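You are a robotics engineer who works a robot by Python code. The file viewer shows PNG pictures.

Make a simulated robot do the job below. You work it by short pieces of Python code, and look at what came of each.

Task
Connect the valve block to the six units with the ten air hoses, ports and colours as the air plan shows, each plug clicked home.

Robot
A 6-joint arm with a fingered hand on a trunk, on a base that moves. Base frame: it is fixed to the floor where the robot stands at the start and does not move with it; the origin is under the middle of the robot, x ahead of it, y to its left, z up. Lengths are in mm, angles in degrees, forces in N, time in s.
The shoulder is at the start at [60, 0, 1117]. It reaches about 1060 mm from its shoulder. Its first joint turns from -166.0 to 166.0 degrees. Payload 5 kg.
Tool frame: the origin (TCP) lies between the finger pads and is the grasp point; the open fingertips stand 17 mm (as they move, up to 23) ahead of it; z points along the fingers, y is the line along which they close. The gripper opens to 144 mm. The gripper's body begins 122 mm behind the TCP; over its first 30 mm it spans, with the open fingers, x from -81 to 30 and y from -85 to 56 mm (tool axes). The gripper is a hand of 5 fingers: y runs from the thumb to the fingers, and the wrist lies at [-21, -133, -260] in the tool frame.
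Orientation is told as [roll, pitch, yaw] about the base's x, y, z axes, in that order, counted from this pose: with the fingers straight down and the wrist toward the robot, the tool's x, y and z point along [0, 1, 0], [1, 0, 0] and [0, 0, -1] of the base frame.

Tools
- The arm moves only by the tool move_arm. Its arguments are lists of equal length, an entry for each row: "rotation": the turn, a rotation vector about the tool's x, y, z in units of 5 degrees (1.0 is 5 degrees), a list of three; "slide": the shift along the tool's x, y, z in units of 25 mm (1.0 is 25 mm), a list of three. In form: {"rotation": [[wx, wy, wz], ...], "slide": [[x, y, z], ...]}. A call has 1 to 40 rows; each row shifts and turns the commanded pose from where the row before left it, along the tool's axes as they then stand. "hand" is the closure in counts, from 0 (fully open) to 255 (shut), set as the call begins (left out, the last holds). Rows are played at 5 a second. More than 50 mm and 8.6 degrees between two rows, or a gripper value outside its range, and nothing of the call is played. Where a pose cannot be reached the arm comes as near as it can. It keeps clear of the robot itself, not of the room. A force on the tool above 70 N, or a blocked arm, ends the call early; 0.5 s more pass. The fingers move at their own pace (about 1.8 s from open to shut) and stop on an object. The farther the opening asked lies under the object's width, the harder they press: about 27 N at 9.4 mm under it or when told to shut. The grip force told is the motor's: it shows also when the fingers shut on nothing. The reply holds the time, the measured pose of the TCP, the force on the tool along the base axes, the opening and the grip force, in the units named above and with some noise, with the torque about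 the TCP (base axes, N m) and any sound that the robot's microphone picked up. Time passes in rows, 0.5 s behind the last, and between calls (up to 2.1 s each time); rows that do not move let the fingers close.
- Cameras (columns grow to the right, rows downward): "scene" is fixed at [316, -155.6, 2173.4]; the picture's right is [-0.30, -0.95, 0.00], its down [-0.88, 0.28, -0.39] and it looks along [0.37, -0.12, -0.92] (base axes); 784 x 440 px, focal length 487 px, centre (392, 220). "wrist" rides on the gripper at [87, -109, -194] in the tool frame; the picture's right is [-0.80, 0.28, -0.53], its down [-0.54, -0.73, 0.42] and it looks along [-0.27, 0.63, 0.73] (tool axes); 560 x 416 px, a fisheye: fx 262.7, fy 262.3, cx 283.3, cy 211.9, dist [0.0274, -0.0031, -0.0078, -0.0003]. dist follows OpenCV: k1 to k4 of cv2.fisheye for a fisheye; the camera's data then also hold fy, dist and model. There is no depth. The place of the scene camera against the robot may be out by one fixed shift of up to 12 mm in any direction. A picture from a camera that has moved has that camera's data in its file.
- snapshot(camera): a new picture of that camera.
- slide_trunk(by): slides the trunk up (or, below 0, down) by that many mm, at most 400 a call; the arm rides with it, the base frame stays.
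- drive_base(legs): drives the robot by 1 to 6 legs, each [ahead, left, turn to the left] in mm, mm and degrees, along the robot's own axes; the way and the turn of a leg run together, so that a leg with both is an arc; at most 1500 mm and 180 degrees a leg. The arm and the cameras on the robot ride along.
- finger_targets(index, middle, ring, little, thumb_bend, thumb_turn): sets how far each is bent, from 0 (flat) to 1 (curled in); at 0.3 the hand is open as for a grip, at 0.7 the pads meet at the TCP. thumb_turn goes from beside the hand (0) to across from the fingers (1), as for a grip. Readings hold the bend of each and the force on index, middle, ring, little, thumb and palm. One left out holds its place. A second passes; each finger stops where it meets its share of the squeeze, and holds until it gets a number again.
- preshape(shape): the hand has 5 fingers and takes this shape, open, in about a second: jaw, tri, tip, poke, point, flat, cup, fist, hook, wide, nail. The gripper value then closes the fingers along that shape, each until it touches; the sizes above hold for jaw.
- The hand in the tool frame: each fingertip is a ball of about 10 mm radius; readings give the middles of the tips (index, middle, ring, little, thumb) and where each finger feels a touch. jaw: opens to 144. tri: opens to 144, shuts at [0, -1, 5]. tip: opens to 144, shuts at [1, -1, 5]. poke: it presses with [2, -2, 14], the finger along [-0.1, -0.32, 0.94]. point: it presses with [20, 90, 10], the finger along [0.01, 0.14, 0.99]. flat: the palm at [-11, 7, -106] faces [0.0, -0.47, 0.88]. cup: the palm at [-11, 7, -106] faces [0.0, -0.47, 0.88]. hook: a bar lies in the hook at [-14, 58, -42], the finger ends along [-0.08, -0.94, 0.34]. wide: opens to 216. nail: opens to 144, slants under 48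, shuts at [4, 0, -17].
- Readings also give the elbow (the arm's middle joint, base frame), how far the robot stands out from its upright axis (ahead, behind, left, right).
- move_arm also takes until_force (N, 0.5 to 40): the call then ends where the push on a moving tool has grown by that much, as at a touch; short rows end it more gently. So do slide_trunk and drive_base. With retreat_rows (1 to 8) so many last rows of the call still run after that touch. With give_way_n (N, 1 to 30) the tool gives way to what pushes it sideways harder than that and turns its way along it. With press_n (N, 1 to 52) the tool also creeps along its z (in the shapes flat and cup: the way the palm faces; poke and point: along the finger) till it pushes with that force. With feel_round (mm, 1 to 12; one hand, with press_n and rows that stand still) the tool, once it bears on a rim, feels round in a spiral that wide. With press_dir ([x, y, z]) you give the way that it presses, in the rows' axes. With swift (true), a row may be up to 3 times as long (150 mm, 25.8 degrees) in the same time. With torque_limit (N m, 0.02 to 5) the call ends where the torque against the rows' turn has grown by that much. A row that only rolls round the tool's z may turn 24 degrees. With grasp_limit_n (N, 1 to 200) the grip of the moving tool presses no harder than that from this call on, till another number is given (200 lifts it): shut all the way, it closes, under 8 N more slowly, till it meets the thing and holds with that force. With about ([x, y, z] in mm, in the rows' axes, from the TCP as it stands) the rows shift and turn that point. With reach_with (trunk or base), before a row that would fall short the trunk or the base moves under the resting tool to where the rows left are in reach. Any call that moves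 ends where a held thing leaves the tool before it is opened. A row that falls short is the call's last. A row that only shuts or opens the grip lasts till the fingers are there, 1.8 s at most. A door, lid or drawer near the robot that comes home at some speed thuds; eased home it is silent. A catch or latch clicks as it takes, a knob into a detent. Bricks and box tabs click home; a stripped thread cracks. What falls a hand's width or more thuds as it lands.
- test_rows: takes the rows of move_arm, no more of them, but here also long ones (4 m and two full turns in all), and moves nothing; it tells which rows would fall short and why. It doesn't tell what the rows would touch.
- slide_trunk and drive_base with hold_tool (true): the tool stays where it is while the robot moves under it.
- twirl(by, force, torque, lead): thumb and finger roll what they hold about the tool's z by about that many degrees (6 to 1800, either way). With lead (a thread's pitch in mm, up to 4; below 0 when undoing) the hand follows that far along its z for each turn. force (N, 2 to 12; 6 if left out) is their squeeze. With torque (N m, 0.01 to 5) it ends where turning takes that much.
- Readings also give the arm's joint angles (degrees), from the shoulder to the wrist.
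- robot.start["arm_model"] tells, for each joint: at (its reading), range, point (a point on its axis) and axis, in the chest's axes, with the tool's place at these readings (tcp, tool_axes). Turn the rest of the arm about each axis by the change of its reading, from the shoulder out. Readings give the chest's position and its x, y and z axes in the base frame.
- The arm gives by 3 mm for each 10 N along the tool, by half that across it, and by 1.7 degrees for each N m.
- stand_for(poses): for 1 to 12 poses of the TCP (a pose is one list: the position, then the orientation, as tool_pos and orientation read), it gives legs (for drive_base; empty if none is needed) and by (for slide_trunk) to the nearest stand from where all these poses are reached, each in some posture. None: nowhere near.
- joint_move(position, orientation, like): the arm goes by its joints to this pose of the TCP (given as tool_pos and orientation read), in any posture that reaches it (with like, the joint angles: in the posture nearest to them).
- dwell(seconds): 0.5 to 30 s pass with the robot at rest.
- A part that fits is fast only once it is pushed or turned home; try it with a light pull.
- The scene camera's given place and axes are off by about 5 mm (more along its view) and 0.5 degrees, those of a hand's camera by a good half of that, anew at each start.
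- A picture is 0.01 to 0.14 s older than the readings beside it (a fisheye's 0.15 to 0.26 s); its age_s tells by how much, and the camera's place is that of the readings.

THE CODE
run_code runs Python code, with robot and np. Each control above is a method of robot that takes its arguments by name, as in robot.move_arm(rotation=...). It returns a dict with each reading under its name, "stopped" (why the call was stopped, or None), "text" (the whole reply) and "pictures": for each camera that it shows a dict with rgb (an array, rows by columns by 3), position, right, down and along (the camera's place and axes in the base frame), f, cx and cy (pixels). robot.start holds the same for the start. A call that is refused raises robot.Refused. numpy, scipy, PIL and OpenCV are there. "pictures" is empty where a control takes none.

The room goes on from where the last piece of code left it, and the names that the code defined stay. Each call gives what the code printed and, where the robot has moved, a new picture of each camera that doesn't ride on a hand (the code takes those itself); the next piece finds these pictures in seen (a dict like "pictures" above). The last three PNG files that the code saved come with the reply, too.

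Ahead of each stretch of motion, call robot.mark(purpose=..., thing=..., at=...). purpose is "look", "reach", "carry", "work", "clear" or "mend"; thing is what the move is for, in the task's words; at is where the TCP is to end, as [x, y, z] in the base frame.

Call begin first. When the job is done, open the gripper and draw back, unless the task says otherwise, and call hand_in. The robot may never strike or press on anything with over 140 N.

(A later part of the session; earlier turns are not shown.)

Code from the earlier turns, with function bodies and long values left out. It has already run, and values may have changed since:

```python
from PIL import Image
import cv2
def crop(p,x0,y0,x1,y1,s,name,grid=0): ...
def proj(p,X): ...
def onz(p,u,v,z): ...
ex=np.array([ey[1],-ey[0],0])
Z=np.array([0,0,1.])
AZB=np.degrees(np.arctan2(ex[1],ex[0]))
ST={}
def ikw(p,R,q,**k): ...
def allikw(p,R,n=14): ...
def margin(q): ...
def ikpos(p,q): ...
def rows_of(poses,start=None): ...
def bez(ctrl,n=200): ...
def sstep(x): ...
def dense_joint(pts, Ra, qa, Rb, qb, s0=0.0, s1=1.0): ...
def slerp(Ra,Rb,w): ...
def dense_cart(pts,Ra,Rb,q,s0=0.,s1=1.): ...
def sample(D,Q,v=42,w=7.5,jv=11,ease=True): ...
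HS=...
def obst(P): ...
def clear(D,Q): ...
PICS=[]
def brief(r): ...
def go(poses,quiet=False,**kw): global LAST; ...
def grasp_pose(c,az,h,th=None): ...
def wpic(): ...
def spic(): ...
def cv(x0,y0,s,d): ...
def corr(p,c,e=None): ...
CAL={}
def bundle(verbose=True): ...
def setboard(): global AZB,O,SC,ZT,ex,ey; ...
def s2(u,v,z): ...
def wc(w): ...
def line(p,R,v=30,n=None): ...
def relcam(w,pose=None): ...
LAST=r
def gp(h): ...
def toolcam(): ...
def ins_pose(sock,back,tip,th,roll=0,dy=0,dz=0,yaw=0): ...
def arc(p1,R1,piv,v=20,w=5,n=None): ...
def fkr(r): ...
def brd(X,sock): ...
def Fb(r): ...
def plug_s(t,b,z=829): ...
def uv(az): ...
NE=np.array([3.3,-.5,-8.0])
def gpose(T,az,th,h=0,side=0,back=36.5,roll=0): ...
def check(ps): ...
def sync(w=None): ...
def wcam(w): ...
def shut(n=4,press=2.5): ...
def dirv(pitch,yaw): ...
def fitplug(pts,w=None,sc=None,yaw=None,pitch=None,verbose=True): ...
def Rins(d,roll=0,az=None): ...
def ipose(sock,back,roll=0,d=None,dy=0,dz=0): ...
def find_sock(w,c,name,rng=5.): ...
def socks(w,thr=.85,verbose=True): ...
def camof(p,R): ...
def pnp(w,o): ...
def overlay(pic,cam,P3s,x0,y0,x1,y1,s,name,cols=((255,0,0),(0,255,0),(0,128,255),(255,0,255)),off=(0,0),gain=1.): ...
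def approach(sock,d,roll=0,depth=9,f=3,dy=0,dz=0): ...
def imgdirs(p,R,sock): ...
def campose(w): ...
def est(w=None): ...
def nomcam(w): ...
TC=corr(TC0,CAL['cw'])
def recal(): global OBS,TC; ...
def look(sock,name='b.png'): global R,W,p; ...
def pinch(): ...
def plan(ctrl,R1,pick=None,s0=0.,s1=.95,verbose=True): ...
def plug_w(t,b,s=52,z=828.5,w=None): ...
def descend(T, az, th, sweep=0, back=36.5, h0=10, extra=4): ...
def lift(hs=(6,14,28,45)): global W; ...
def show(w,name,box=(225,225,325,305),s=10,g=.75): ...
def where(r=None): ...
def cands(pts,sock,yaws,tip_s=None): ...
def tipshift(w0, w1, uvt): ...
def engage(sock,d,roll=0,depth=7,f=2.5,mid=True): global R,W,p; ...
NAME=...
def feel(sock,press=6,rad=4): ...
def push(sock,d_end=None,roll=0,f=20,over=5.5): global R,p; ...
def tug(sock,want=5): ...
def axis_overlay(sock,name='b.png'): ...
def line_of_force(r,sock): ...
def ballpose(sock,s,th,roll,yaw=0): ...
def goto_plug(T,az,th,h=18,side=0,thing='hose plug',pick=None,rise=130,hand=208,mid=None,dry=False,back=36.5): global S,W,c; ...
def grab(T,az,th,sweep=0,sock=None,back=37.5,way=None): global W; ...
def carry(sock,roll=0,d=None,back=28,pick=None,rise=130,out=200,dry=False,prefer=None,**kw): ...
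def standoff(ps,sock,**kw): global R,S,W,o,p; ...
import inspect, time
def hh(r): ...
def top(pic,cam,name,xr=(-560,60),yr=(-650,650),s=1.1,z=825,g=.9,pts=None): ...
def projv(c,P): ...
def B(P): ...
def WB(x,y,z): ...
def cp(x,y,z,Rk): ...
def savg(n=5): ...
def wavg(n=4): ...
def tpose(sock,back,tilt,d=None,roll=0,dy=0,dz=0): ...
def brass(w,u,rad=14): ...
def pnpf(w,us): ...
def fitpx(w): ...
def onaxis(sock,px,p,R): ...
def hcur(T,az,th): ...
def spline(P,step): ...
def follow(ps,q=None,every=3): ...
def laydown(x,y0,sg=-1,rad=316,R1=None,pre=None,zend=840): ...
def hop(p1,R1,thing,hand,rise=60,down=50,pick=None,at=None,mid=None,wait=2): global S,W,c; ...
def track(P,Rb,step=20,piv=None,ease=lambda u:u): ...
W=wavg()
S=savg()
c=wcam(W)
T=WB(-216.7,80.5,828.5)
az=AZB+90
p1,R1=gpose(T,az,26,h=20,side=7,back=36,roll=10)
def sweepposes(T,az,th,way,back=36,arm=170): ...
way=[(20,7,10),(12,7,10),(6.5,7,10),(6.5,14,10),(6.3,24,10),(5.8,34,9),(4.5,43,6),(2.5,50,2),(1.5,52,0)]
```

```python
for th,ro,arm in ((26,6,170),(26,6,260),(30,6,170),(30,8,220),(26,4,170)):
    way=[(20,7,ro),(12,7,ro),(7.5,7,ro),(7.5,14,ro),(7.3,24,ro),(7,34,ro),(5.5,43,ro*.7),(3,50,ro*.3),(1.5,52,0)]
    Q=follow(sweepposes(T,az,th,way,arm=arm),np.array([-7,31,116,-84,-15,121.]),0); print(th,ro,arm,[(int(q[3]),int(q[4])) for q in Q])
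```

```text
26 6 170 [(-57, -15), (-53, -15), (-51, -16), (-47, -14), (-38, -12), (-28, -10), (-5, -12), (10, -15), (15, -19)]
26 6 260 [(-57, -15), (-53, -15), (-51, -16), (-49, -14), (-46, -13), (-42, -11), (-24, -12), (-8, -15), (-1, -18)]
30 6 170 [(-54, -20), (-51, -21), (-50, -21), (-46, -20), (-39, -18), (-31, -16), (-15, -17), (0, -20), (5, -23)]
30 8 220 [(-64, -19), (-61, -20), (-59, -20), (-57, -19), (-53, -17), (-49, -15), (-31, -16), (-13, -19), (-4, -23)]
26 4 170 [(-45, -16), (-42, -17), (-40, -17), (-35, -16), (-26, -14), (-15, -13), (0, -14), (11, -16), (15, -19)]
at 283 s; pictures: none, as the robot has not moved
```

```python
th=28; p1,R1=gpose(T,az,th,h=21,side=7,back=36,roll=7)
hop(p1,R1,'black hose plug for port 7',208,rise=55,down=30,pick=lambda q:q[4]<0,at=gpose(T,az,th)[0])
W=wavg(); c=wcam(W)
top(W,c,'a.png',(-260,-160),(-20,110),10,z=828.5); show(W,'c.png',(220,215,330,315),10); top(S,SC,'b.png',(-490,0),(-300,450),1.8)
pe,Re=est(W); ft=np.array(LAST['fingertips']); print(B(pe+Re@ft[4]),B(pe+Re@ft[0]),B(pe+Re@NE))
```

```text
end [ -6.  30. 119. -62. -17. 100.] rows 10 clear (23, 198, 8) margin 10 turn 22 of 21 max tilt 29
  test: every row is in reach
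t 287.4 stop None p [709.9, -241.7, 835.9] F [0.1, -0.6, -0.4] w 27.9 0.0 q [-6, 30, 119, -61, -17, 99] tr 1117.9 {"joints allow a turn about the tool's z of": [10.0, -260.0]}
   meas-cmd [-0.72  2.1  -2.01] [-0.11 -0.08  0.21]
[-232.91   40.99  856.32] [-184.92   41.99  849.21] [-210.18   45.73  845.27]
at 287 s; pictures: scene, a.png, c.png, b.png
```

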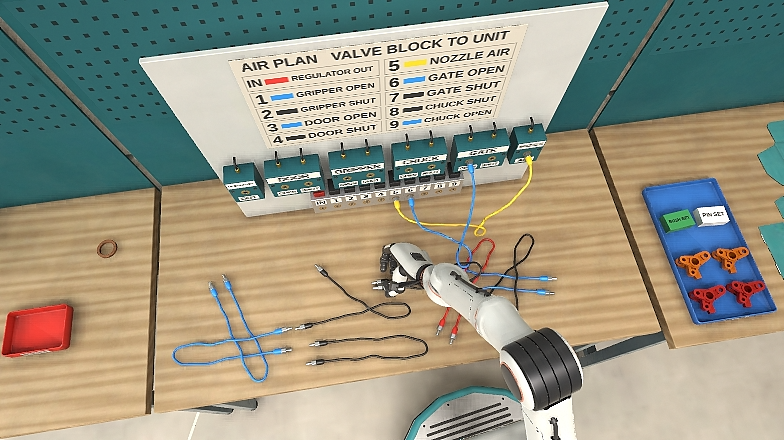

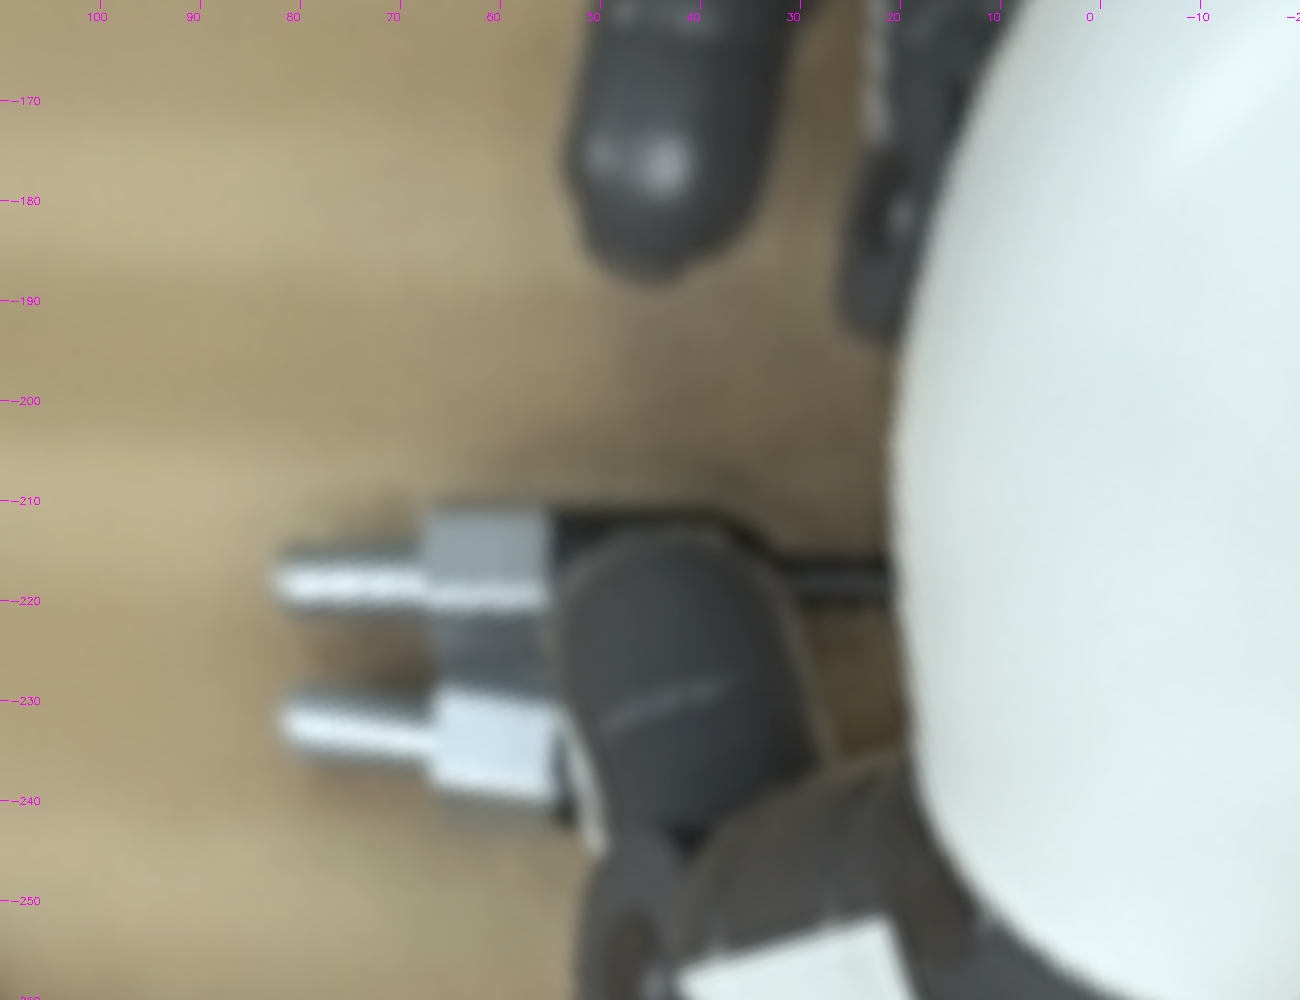

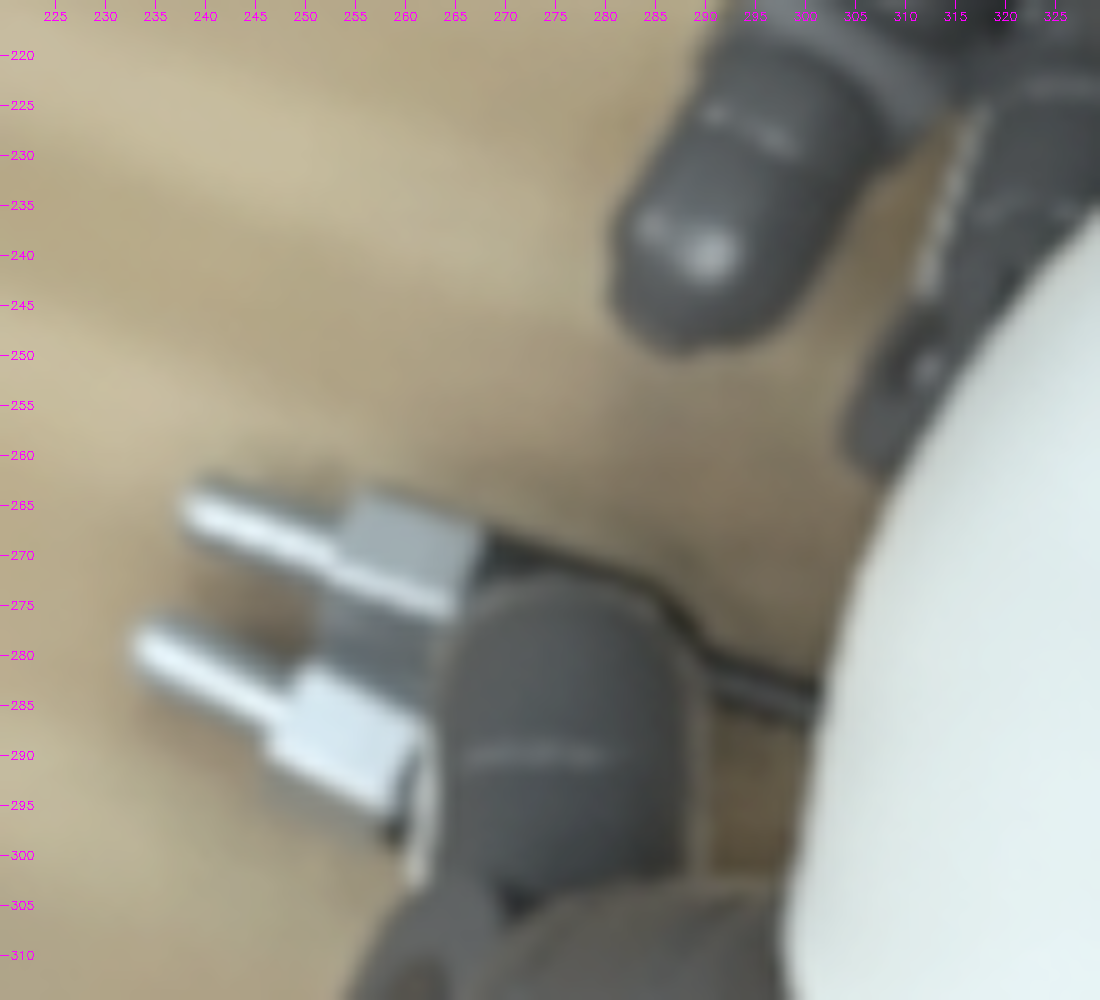

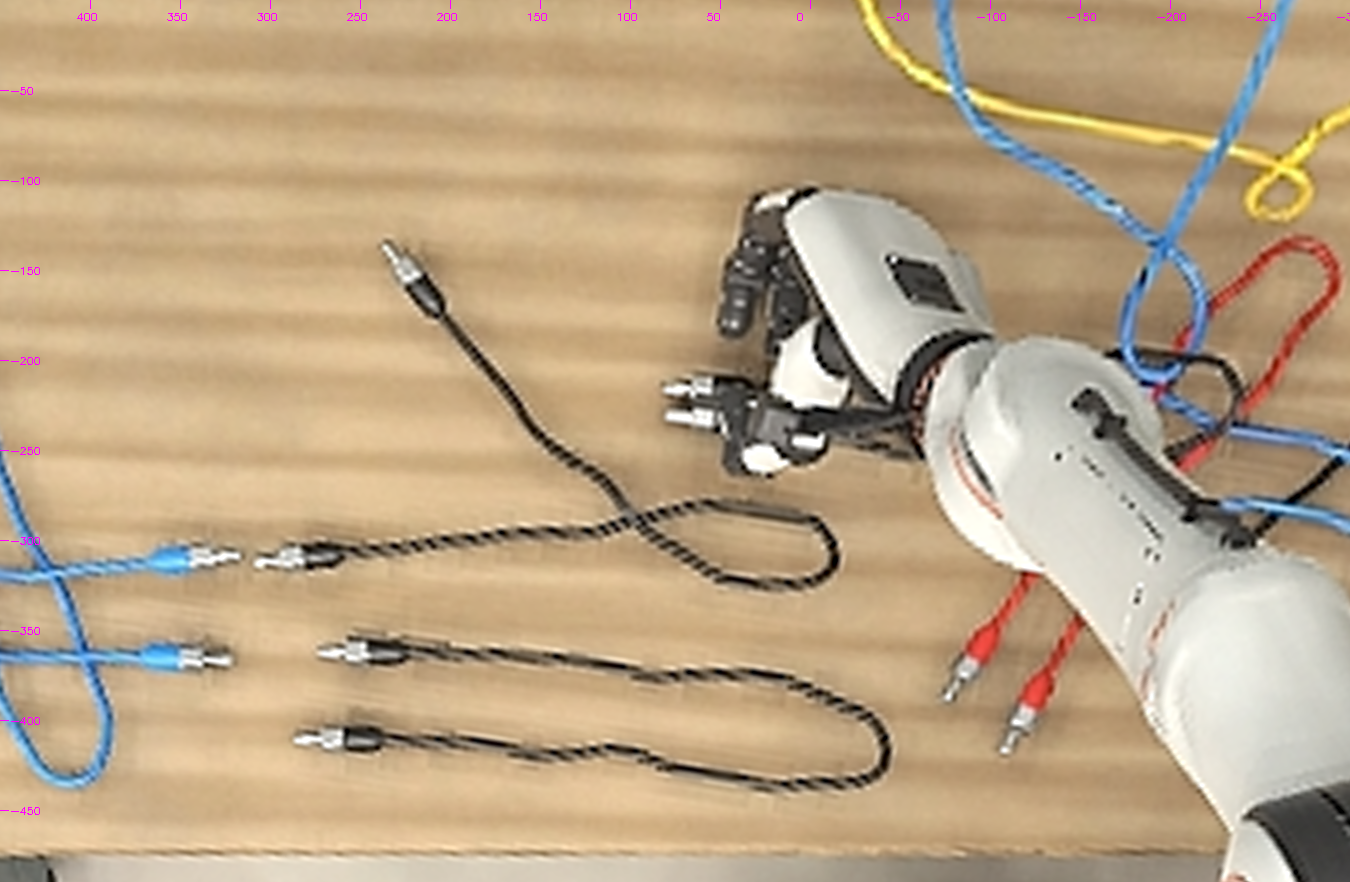

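```python
T=WB(-217.4,83.2,828.5); sync(W); ro=7
ps=sweepposes(T,az,th,[(14,6.5,ro),(11,6.5,ro),(9,6.5,ro),(7.3,6.5,ro)],arm=220)
r=go(ps,until_force=2.0,quiet=True); h=hcur(T,az,th); print('h',h,r['force'],r.get('touch'),r['stopped'])
h0=max(7.3,h+.5) if r['stopped'] else 7.3
if h0<10.5:
    way=[(h0,13,ro),(h0-.3,23,ro),(h0-.8,33,ro),(5.5,43,ro*.7),(3.5,50,ro*.3),(3,52,0)]
    ps=sweepposes(T,az,th,way,arm=220); r=go(ps+[ps[-1]])
W=wavg(); sync(W); c=wcam(W); top(W,c,'a.png',(-250,-130),(-20,110),9,z=828.5); show(W,'c.png',(220,215,330,315),10)
```

```text
h 10.822379917571766 [-0.3, -0.2, 1.9] [None, None, None, None, [-3.0, -18.6, -6.8]] stopped in row 4: the force on the tool changed by as much as was asked; the commanded pose now lies on the row's line, as far along as the tool got
at 289 s; pictures: scene, a.png, c.png
```

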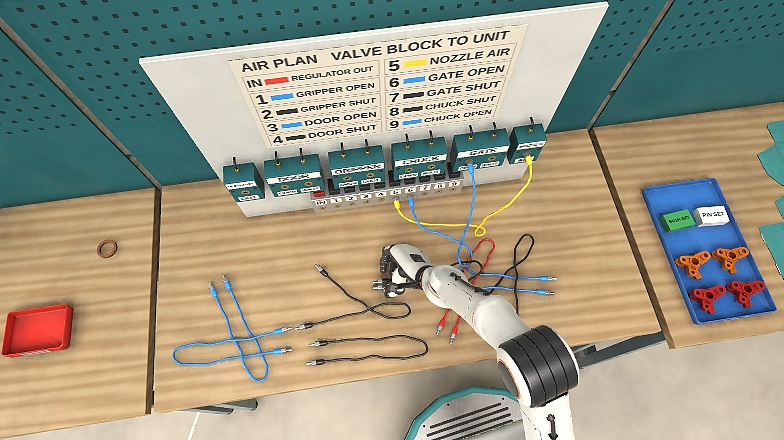

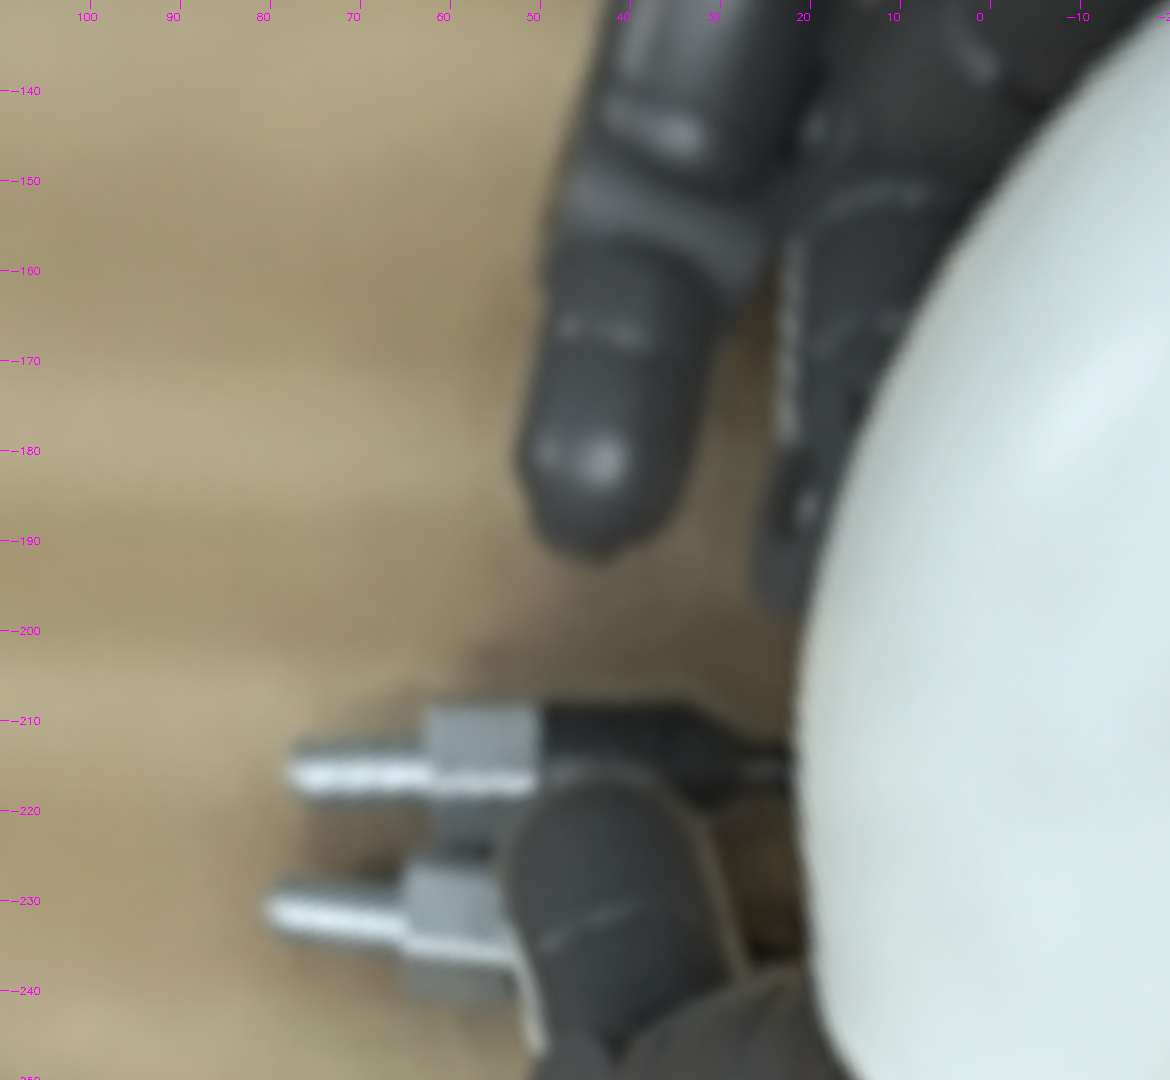

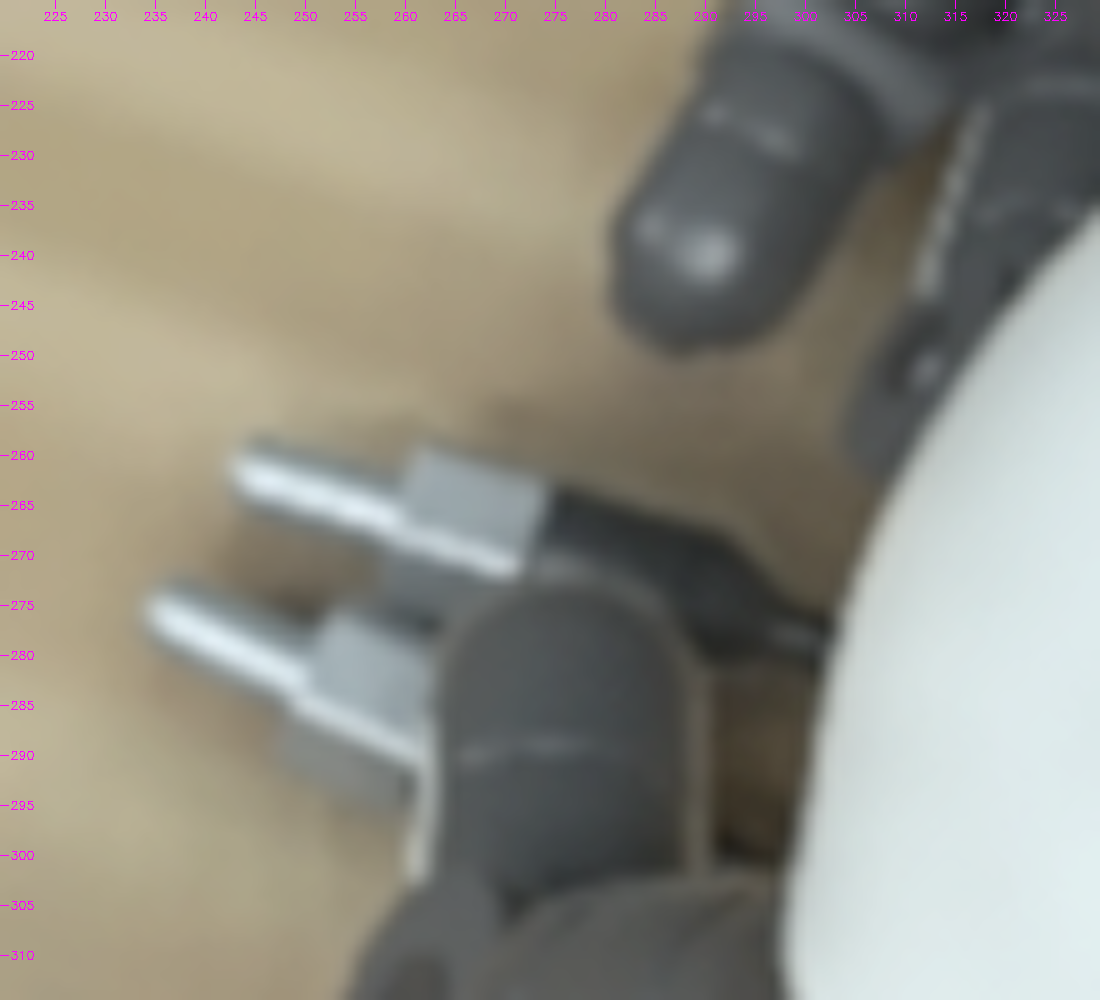

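```python
T=WB(-215.5,79,828.5)
print(B(ST['p']+ST['R']@NE),hcur(T,az,th))
way=[(10,8,ro),(8,11,ro),(7.2,17,ro),(7,26,ro),(6.4,35,ro),(5.3,44,ro*.7),(3.5,50,ro*.3),(3,52,0)]
ps=sweepposes(T,az,th,way,arm=220); r=go(ps+[ps[-1]])
W=wavg(); sync(W); c=wcam(W); top(W,c,'a.png',(-250,-130),(-20,110),9,z=828.5); show(W,'c.png',(220,215,330,315),10); print(B(ST['p']+ST['R']@NE),hcur(T,az,th))
```

```text
[-210.35   45.97  836.64] 10.822379917571766
t 291.0 stop None p [756.1, -253.7, 819.1] F [0.9, -0.4, -0.1] w 27.0 0.1 q [-10, 35, 117, -2, -20, 52] tr 1117.9 {"joints allow a turn about the tool's z of": [0.0, -260.0]}
   meas-cmd [-0.75  1.43 -0.81] [0.13 0.06 0.06]
[-163.81   41.32  828.63] 3.1233378143672326
at 291 s; pictures: scene, a.png, c.png
```

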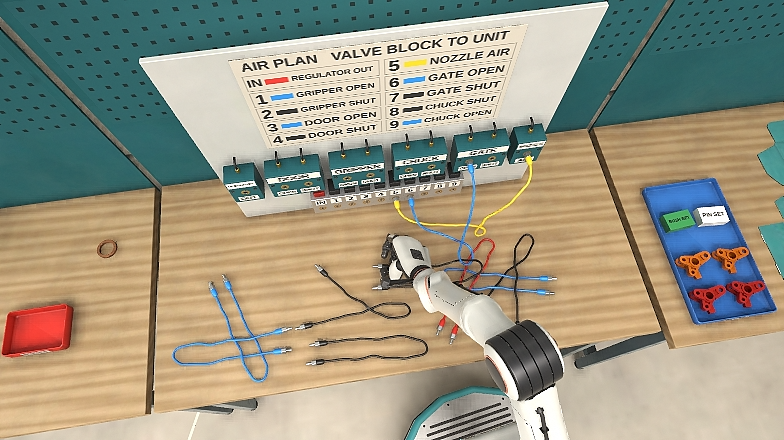

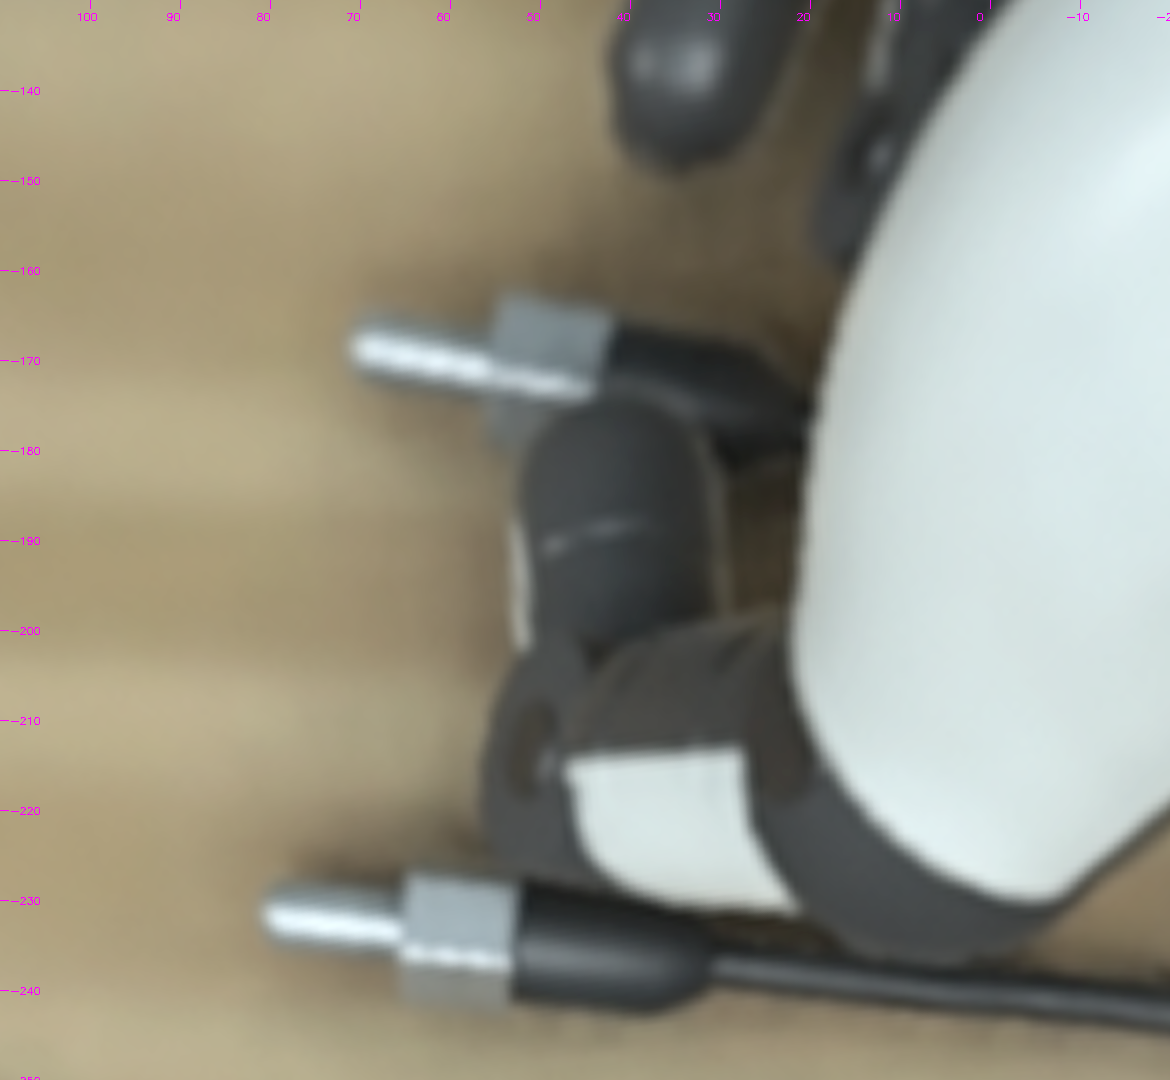

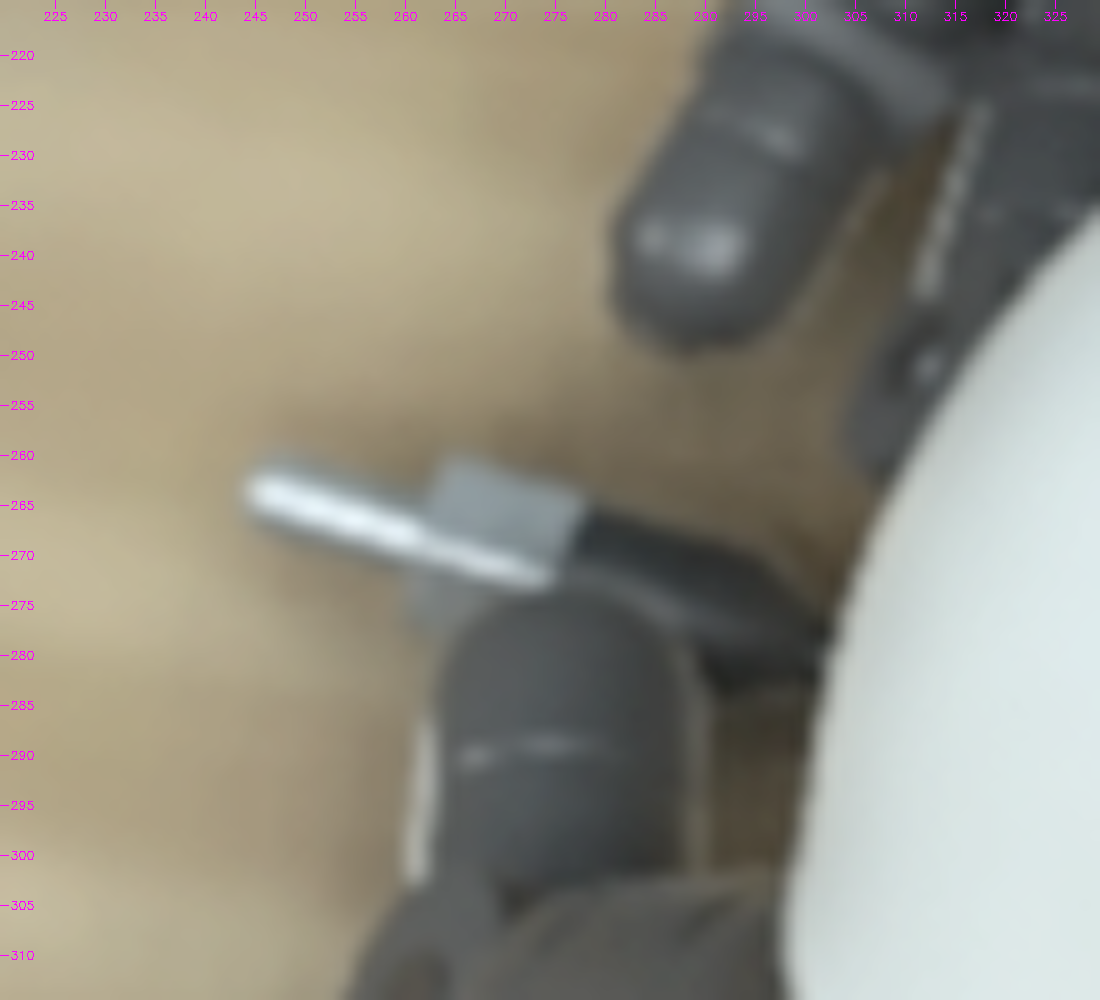

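```python
def pick_up(T,az,th,sock,side=0,back=36.5,pre=None,up=.9,lifts=(5,13,26,45),ldir=None):
    global W
    ps=(pre or [])+[gpose(T,az,th,h,side,back) for h in (2.2,.9,-.4,-1.7,-3)]
    r=go(ps,until_force=2.0,quiet=True); h=hcur(T,az,th); print('touch h',h.round(1),r['force'],r.get('touch'),bool(r['stopped']))
    W=wpic(); show(W,'a.png')
    if abs(h+.4)>2.3: print('NOT SHUT'); return False
    u=up+(0 if r['stopped'] else 1.)
    r=go([(ST['p']+Z*u,ST['R'])]*3,hand=255,grasp_limit_n=200); print(np.array(r['fingertips'])[[0,4]].tolist(),r['finger forces'])
    W=wpic(); show(W,'b.png'); sync(W); ft=np.array(r['fingertips'])
    if r['grip_width']<3 or r['gripper_force']<15 or abs(ft[0,0]-ft[4,0])>6: print('DOUBTFUL GRIP'); return False
    robot.mark(purpose='carry',thing='hose plug to '+NAME[sock],at=(CAL['P'][sock]-20*ex).round().tolist())
    p0=ST['p'].copy(); R_=ST['R']; d=Z if ldir is None else Z+ldir
    r=go([(p0+d*h,R_) for h in lifts]); print(np.array(r['fingertips'])[[0,4]].tolist(),r['finger forces'])
    W=wpic(); sync(W); show(W,'c.png',(230,230,320,295),12); return not LAST['stopped']
T=WB(-168,71.5,828.5); az=AZB+80
pick_up(T,az,28,'L7',side=5,pre=[gpose(T,az,28,3,5,36.5)])
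```

```text
touch h -0.6 [-0.1, -0.2, 0.4] None True
t 294.5 stop None p [750.3, -258.8, 817.5] F [-0.2, -0.8, 1.0] w 9.7 19.1 q [-8, 35, 118, -7, -21, 55] tr 1117.9 {'mean force': [-0.24, -0.33, 1.02], 'touch': [[8.1, 6.2, -10.0], None, None, None, [7.5, -10.1, -9.6]], "joints allow a turn about the tool's z of": [10.0, -260.0]}
   meas-cmd [0.3 1.4 0.8] [ 0.13  0.06 -0.  ]
[[4.9, 13.1, -17.0], [2.5, -16.5, -18.0]] [15.7, 0.0, 0.0, 0.1, 15.1, 0.1]
t 295.8 stop None p [749.1, -259.4, 861.6] F [0.0, 0.6, -0.5] w 6.9 12.0 q [-8, 28, 120, -13, -15, 58] tr 1117.8 {'touch': [[3.1, 6.0, -10.8], None, None, None, [5.1, -9.2, -11.2]], "joints allow a turn about the tool's z of": [0.0, -260.0]}
   meas-cmd [-1.59  0.11 -1.39] [0.09 0.1  0.06]
[[5.3, 11.5, -16.5], [3.0, -15.7, -17.5]] [9.9, 0.1, 0.0, 0.1, 9.5, 0.0]
at 296 s; pictures: scene, a.png, b.png, c.png
```

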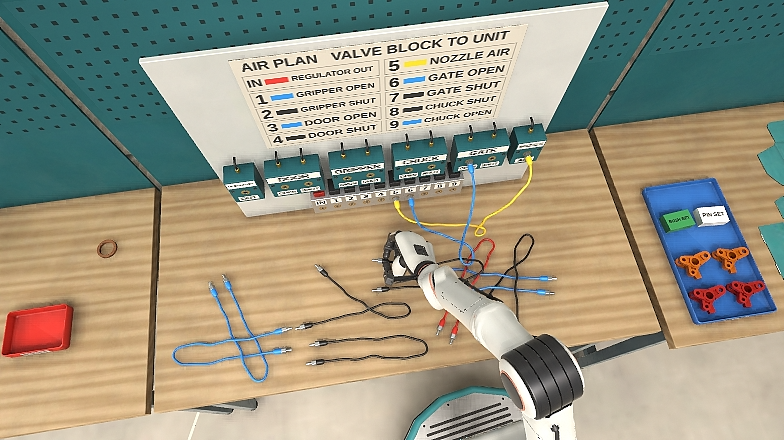

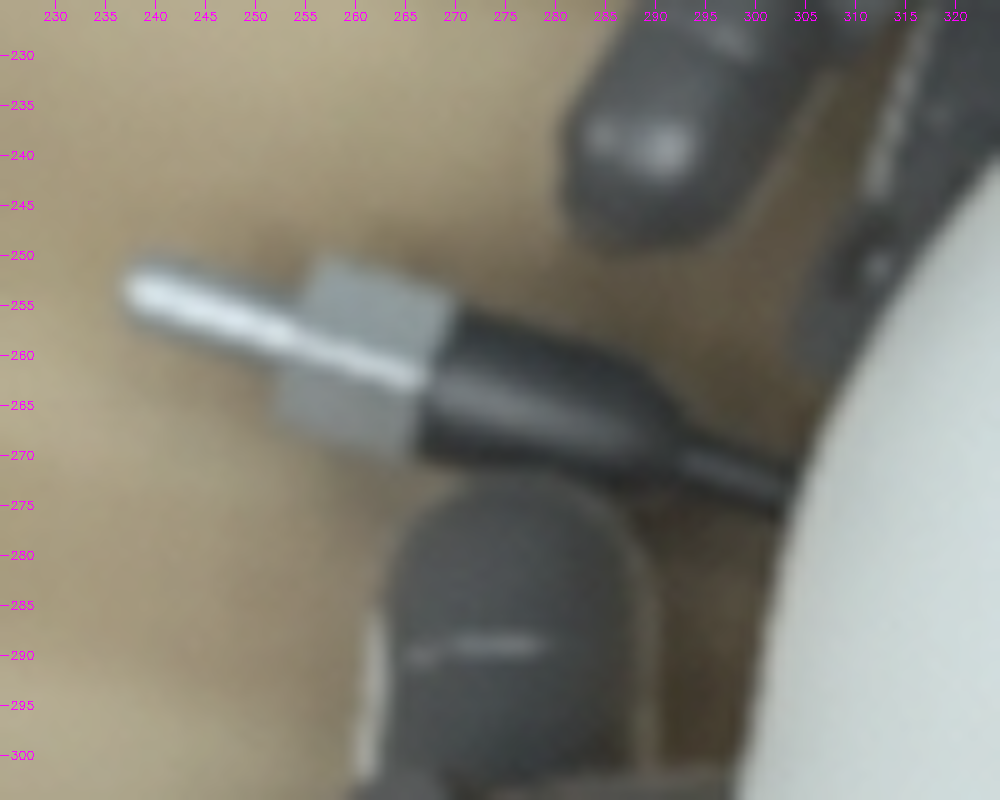

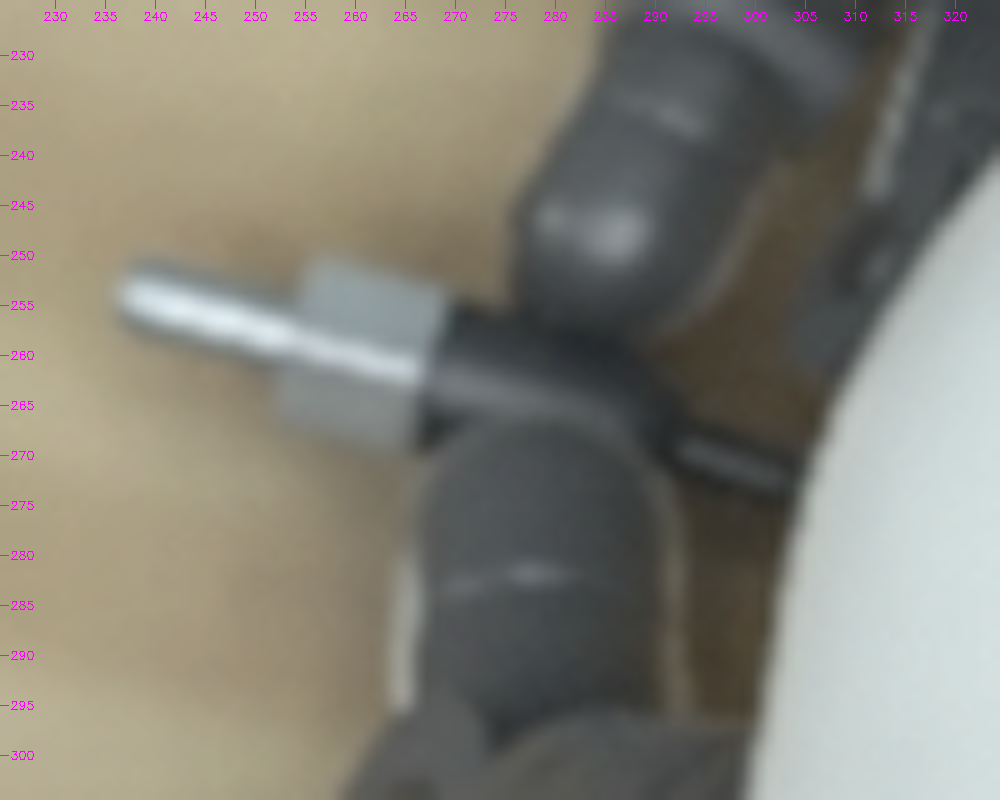

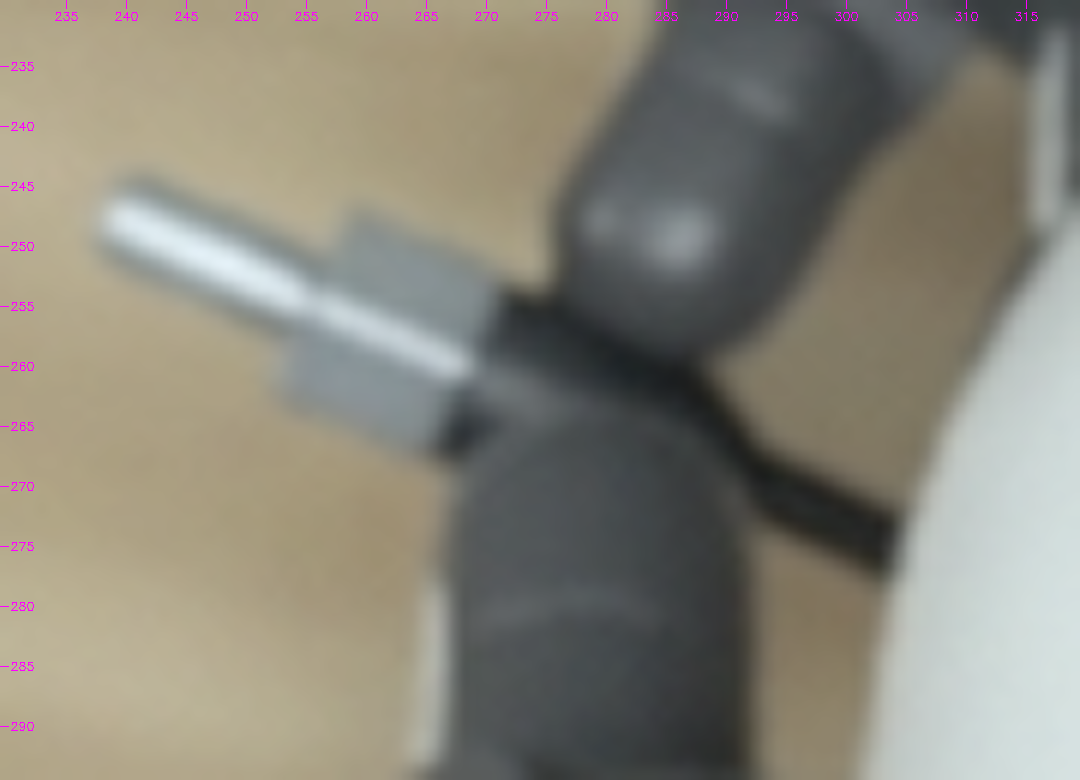

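```python
W=wavg(); S=savg()
TIP,DIR=fitplug({0:(237.5,246.8),16:(255.8,254.8),27.5:(268.8,260.3),51:(291.5,269.3)},w=W)
pe,Re=est(W); u=proj(SC,pe+Re@TIP).astype(int); print(proj(SC,pe+Re@TIP),proj(SC,pe+Re@(TIP-DIR*27.5))); crop(S,u[0]-10,u[1]-14,u[0]+34,u[1]+14,24,'a.png',5)
print(HS)
def hoses3d(W_,cw,S_,col,name):
    pass
crop(W,0,0,560,416,2,'b.png')
```

```text
tip [41.3 -6.2 -4.9] pitch 8.2 yaw -5.2 pinch at 38.7 line yaw -4.8 sd [0.8 2.  3.6 5.4 2.8] res [-1.5  0.4  0.3 -0.4  1.6 -0.7 -0.7 -0.1  0.6 -0.   0.3  1.5 -0.9]
[372.17 260.26] [381.5  260.68]
[[  86.5 -107.5 -192.5   17. ]
 [ -21.  -133.  -260.    55. ]
 [ -21.   -91.  -204.    52. ]
 [ -21.   -50.  -160.    50. ]
 [   0.   -10.  -120.    35. ]
 [ -50.   -10.  -120.    35. ]
 [  10.    35.   -85.    22. ]
 [ -62.    30.   -90.    22. ]
 [ -55.    25.   -55.    13. ]
 [ -15.    25.   -40.    13. ]
 [  10.   -50.   -90.    25. ]
 [   8.    45.   -40.    13. ]
 [   0.   -35.   -40.    14. ]]
at 296 s; pictures: a.png, b.png
```

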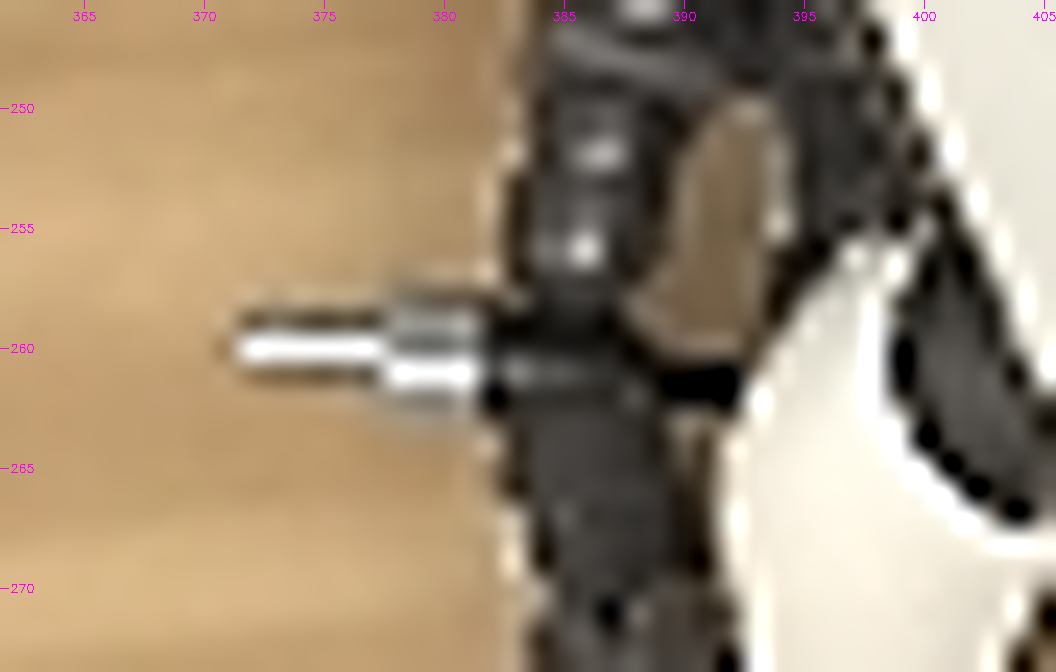

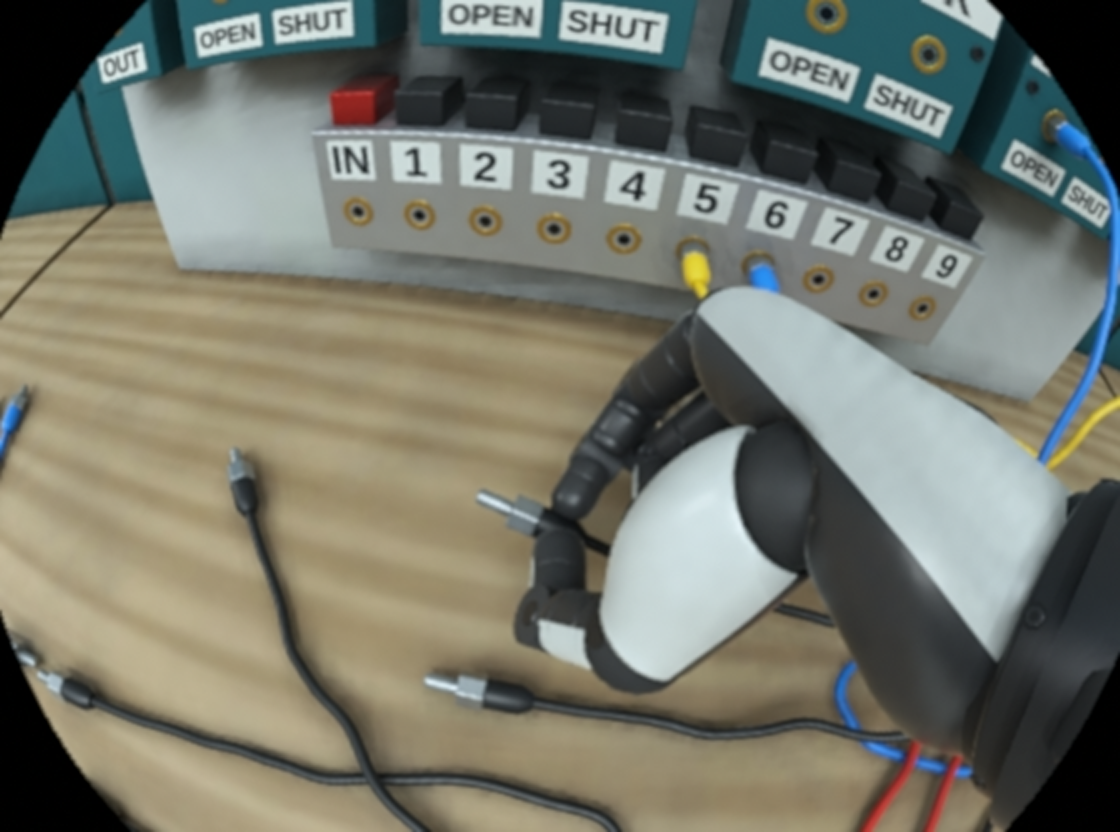

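```python
from scipy.ndimage import gaussian_filter
def raysv(cam,U,V):
    x=(U-cam['cx'])/cam['f']; y=(V-cam['cy'])/cam['fy']; td=np.hypot(x,y); t=td.copy(); k=cam['dist']
    for _ in range(5): t=t-(t*(1+k[0]*t**2+k[1]*t**4+k[2]*t**6+k[3]*t**8)-td)/(1+3*k[0]*t**2+5*k[1]*t**4)
    s=np.sin(t)/np.maximum(td,1e-9)
    return (x*s)[...,None]*cam['right']+(y*s)[...,None]*cam['down']+np.cos(t)[...,None]*cam['along']
GEO=dict(rn=3.1,ch=.8,ap=7.2,lh=11.7,rb=7.0,sig=.95)
def cast(Dr,Tp,d,roll,g):
    # Dr rays (N,3) in tool frame; returns region id and distance s behind the tip
    o=TC['position']-Tp; a=-d; e1=o-a*(o@a); e1/=np.linalg.norm(e1); e2=np.cross(a,e1); M=np.array([a,e1,e2]); o=M@o; v=Dr@M.T
    N=len(v); best=np.full(N,1e9); rid=np.zeros(N,int); ss=np.full(N,-1.)
    def put(t,ok,r_):
        ok=ok&(t<best); best[ok]=t[ok]; rid[ok]=r_[ok] if np.ndim(r_) else r_; ss[ok]=(o[0]+t*v[:,0])[ok]
    A=v[:,1]**2+v[:,2]**2; Bq=o[1]*v[:,1]
    def cyl(r,s0,s1,base,nb):
        D=Bq**2-A*(o[1]**2-r*r); t=(-Bq-np.sqrt(np.maximum(D,0)))/A; s=o[0]+t*v[:,0]
        put(t,(D>0)&(s>=s0)&(s<=s1),base+np.clip(((t*v[:,2]/r+1)/2*nb).astype(int),0,nb-1))
    def disc(r,s0,r_):
        t=(s0-o[0])/v[:,0]; put(t,(t>0)&((o[1]+t*v[:,1])**2+(t*v[:,2])**2<r*r),r_)
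    cyl(g['rn'],g['ch'],16,1,5); cyl(g['rn']-g['ch']*.5,0,g['ch'],6,1); disc(g['rn']-g['ch']*.5,0,6); disc(g['rn'],g['ch'],6)
    s1=16+g['lh']; cyl(g['rb'],s1,43,7,5)
    an=np.radians(roll+60*np.arange(6)); nn=np.c_[np.cos(an),np.sin(an)]; hw=g['ap']*np.tan(np.pi/6)
    for k in range(6):
        dn=v[:,1:]@nn[k]; t=(g['ap']-o[1]*nn[k,0])/np.where(np.abs(dn)<1e-6,-1e-6,dn); s=o[0]+t*v[:,0]; w=-(o[1]+t*v[:,1])*nn[k,1]+t*v[:,2]*nn[k,0]
        put(t,(dn<0)&(s>=16)&(s<=s1)&(np.abs(w)<=hw),np.where(w>hw-.8,18+k,np.where(w<-hw+.8,18+(k-1)%6,12+k)))
    for s0,r_ in ((16,24),(s1,25)):
        t=(s0-o[0])/v[:,0]; pp=np.c_[o[1]+t*v[:,1],t*v[:,2]]; put(t,(t>0)&((pp@nn.T).max(1)<g['ap']),r_)
    return rid,ss
class PF:
    def __init__(s,w,Tp,d,smax=31,ns=4,wid=13,extra=None):
        us=proj(TC,np.array([Tp+d*4,Tp-d*smax])); s.x0,s.y0=(us.min(0)-wid-4).astype(int); s.x1,s.y1=(us.max(0)+wid+5).astype(int); s.ns=ns
        s.im=w['rgb'][s.y0:s.y1,s.x0:s.x1].astype(float); s.h,s.w=s.im.shape[:2]
        U,V=np.meshgrid(s.x0+(np.arange(s.w*ns)+.5)/ns-.5,s.y0+(np.arange(s.h*ns)+.5)/ns-.5); s.D=raysv(TC,U,V).reshape(-1,3)
        U,V=np.meshgrid(np.arange(s.x0,s.x1),np.arange(s.y0,s.y1)); a=us[1]-us[0]; Lp=np.linalg.norm(a); a/=Lp
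        al=(U-us[0,0])*a[0]+(V-us[0,1])*a[1]; cr=-(U-us[0,0])*a[1]+(V-us[0,1])*a[0]
        m=(al>0)&(al<Lp)&(np.abs(cr)<np.where(al<Lp*(14/(smax+4)),8,wid))
        Dp=raysv(TC,U.astype(float),V.astype(float)); ft=np.array(w['r']['fingertips'])
        for f in (ft[0],ft[4]):
            vv=f-TC['position']; m&=np.linalg.norm(np.cross(Dp,vv),axis=-1)>11.3
        if extra is not None: m&=extra(U,V)
        s.m=m; x=al[m]/Lp*2-1; y=cr[m]/wid; s.bg=np.array([x**i*y**j for i in range(4) for j in range(3) if i+j<4]).T; s.y=s.im[m]
    def model(s,Tp,d,roll,g):
        rid,_=cast(s.D,Tp,d,roll,g); rid=rid.reshape(s.h,s.ns,s.w,s.ns); cols=[]
        for k in np.unique(rid):
            f=gaussian_filter((rid==k).mean((1,3)),g['sig'])[s.m]
            if k==0: cols.append(s.bg*f[:,None])
            else: cols.append(f[:,None])
        A=np.hstack(cols); n=A.shape[1]; reg=np.r_[np.full(s.bg.shape[1],1e-3),np.full(n-s.bg.shape[1],.05)]
        co=np.linalg.solve(A.T@A+np.diag(reg),A.T@(s.y-110)); return A@co+110
    def res(s,*a): return (s.model(*a)-s.y).ravel()
    def show(s,name,*a):
        im2=s.im*.5; im2[s.m]=s.model(*a); df=np.full_like(s.im,128); df[s.m]=128+3*(im2[s.m]-s.y)
        Image.fromarray(cv2.resize(np.clip(np.hstack([s.im,im2,df]),0,255).astype(np.uint8),None,fx=7,fy=7,interpolation=cv2.INTER_CUBIC)).save(name)
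def gn(f,x,st,it=8):
    x=np.array(x,float); st=np.array(st,float); r=f(x); lam=1e-3
    for _ in range(it):
        J=np.array([(f(x+np.eye(len(x))[i]*st[i])-f(x-np.eye(len(x))[i]*st[i]))/2 for i in range(len(x))]).T; H=J.T@J; ok=False
        for _ in range(5):
            dx=-np.linalg.solve(H+lam*np.diag(np.diag(H)),J.T@r); r2=f(x+dx*st)
            if r2@r2<r@r: x=x+dx*st; r=r2; lam/=4; ok=True; break
            lam*=8
        if not ok or np.abs(dx).max()<.03: break
    return x,r,np.sqrt(np.diag(np.linalg.inv(H)))*st
# calibrate on pictures of the plug lying flat (before closing)
wa=PICS[-4]; pa,Ra=est(wa); print(wa['r']['clock'],wa['r']['grip_width'])
ca=wcam(wa); Tw=onz(ca,236.8,253.2,828.7); Tb=onz(ca,291.5,269.5,828.7); Ta=Ra.T@(Tw-pa); da=Ra.T@(Tw-Tb); da/=np.linalg.norm(da)
pit0,yaw0=np.degrees([np.arctan2(da[2],da[0]),np.arcsin(da[1])]); print(Ta,pit0,yaw0)
pf=PF(wa,Ta,da,smax=38); t0=time.time()
print([(ro_,round((pf.res(Ta,da,ro_,GEO)**2).mean()**.5,1)) for ro_ in range(0,60,10)],time.time()-t0)
```

```text
293.2 27.0
[37.76 -6.09  5.92] 28.11010905019839 -1.3044762273233883
[(0, np.float64(8.2)), (10, np.float64(9.1)), (20, np.float64(9.2)), (30, np.float64(4.9)), (40, np.float64(7.7)), (50, np.float64(7.6))] 0.35042452812194824
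at 296 s; pictures: none, as the robot has not moved
```

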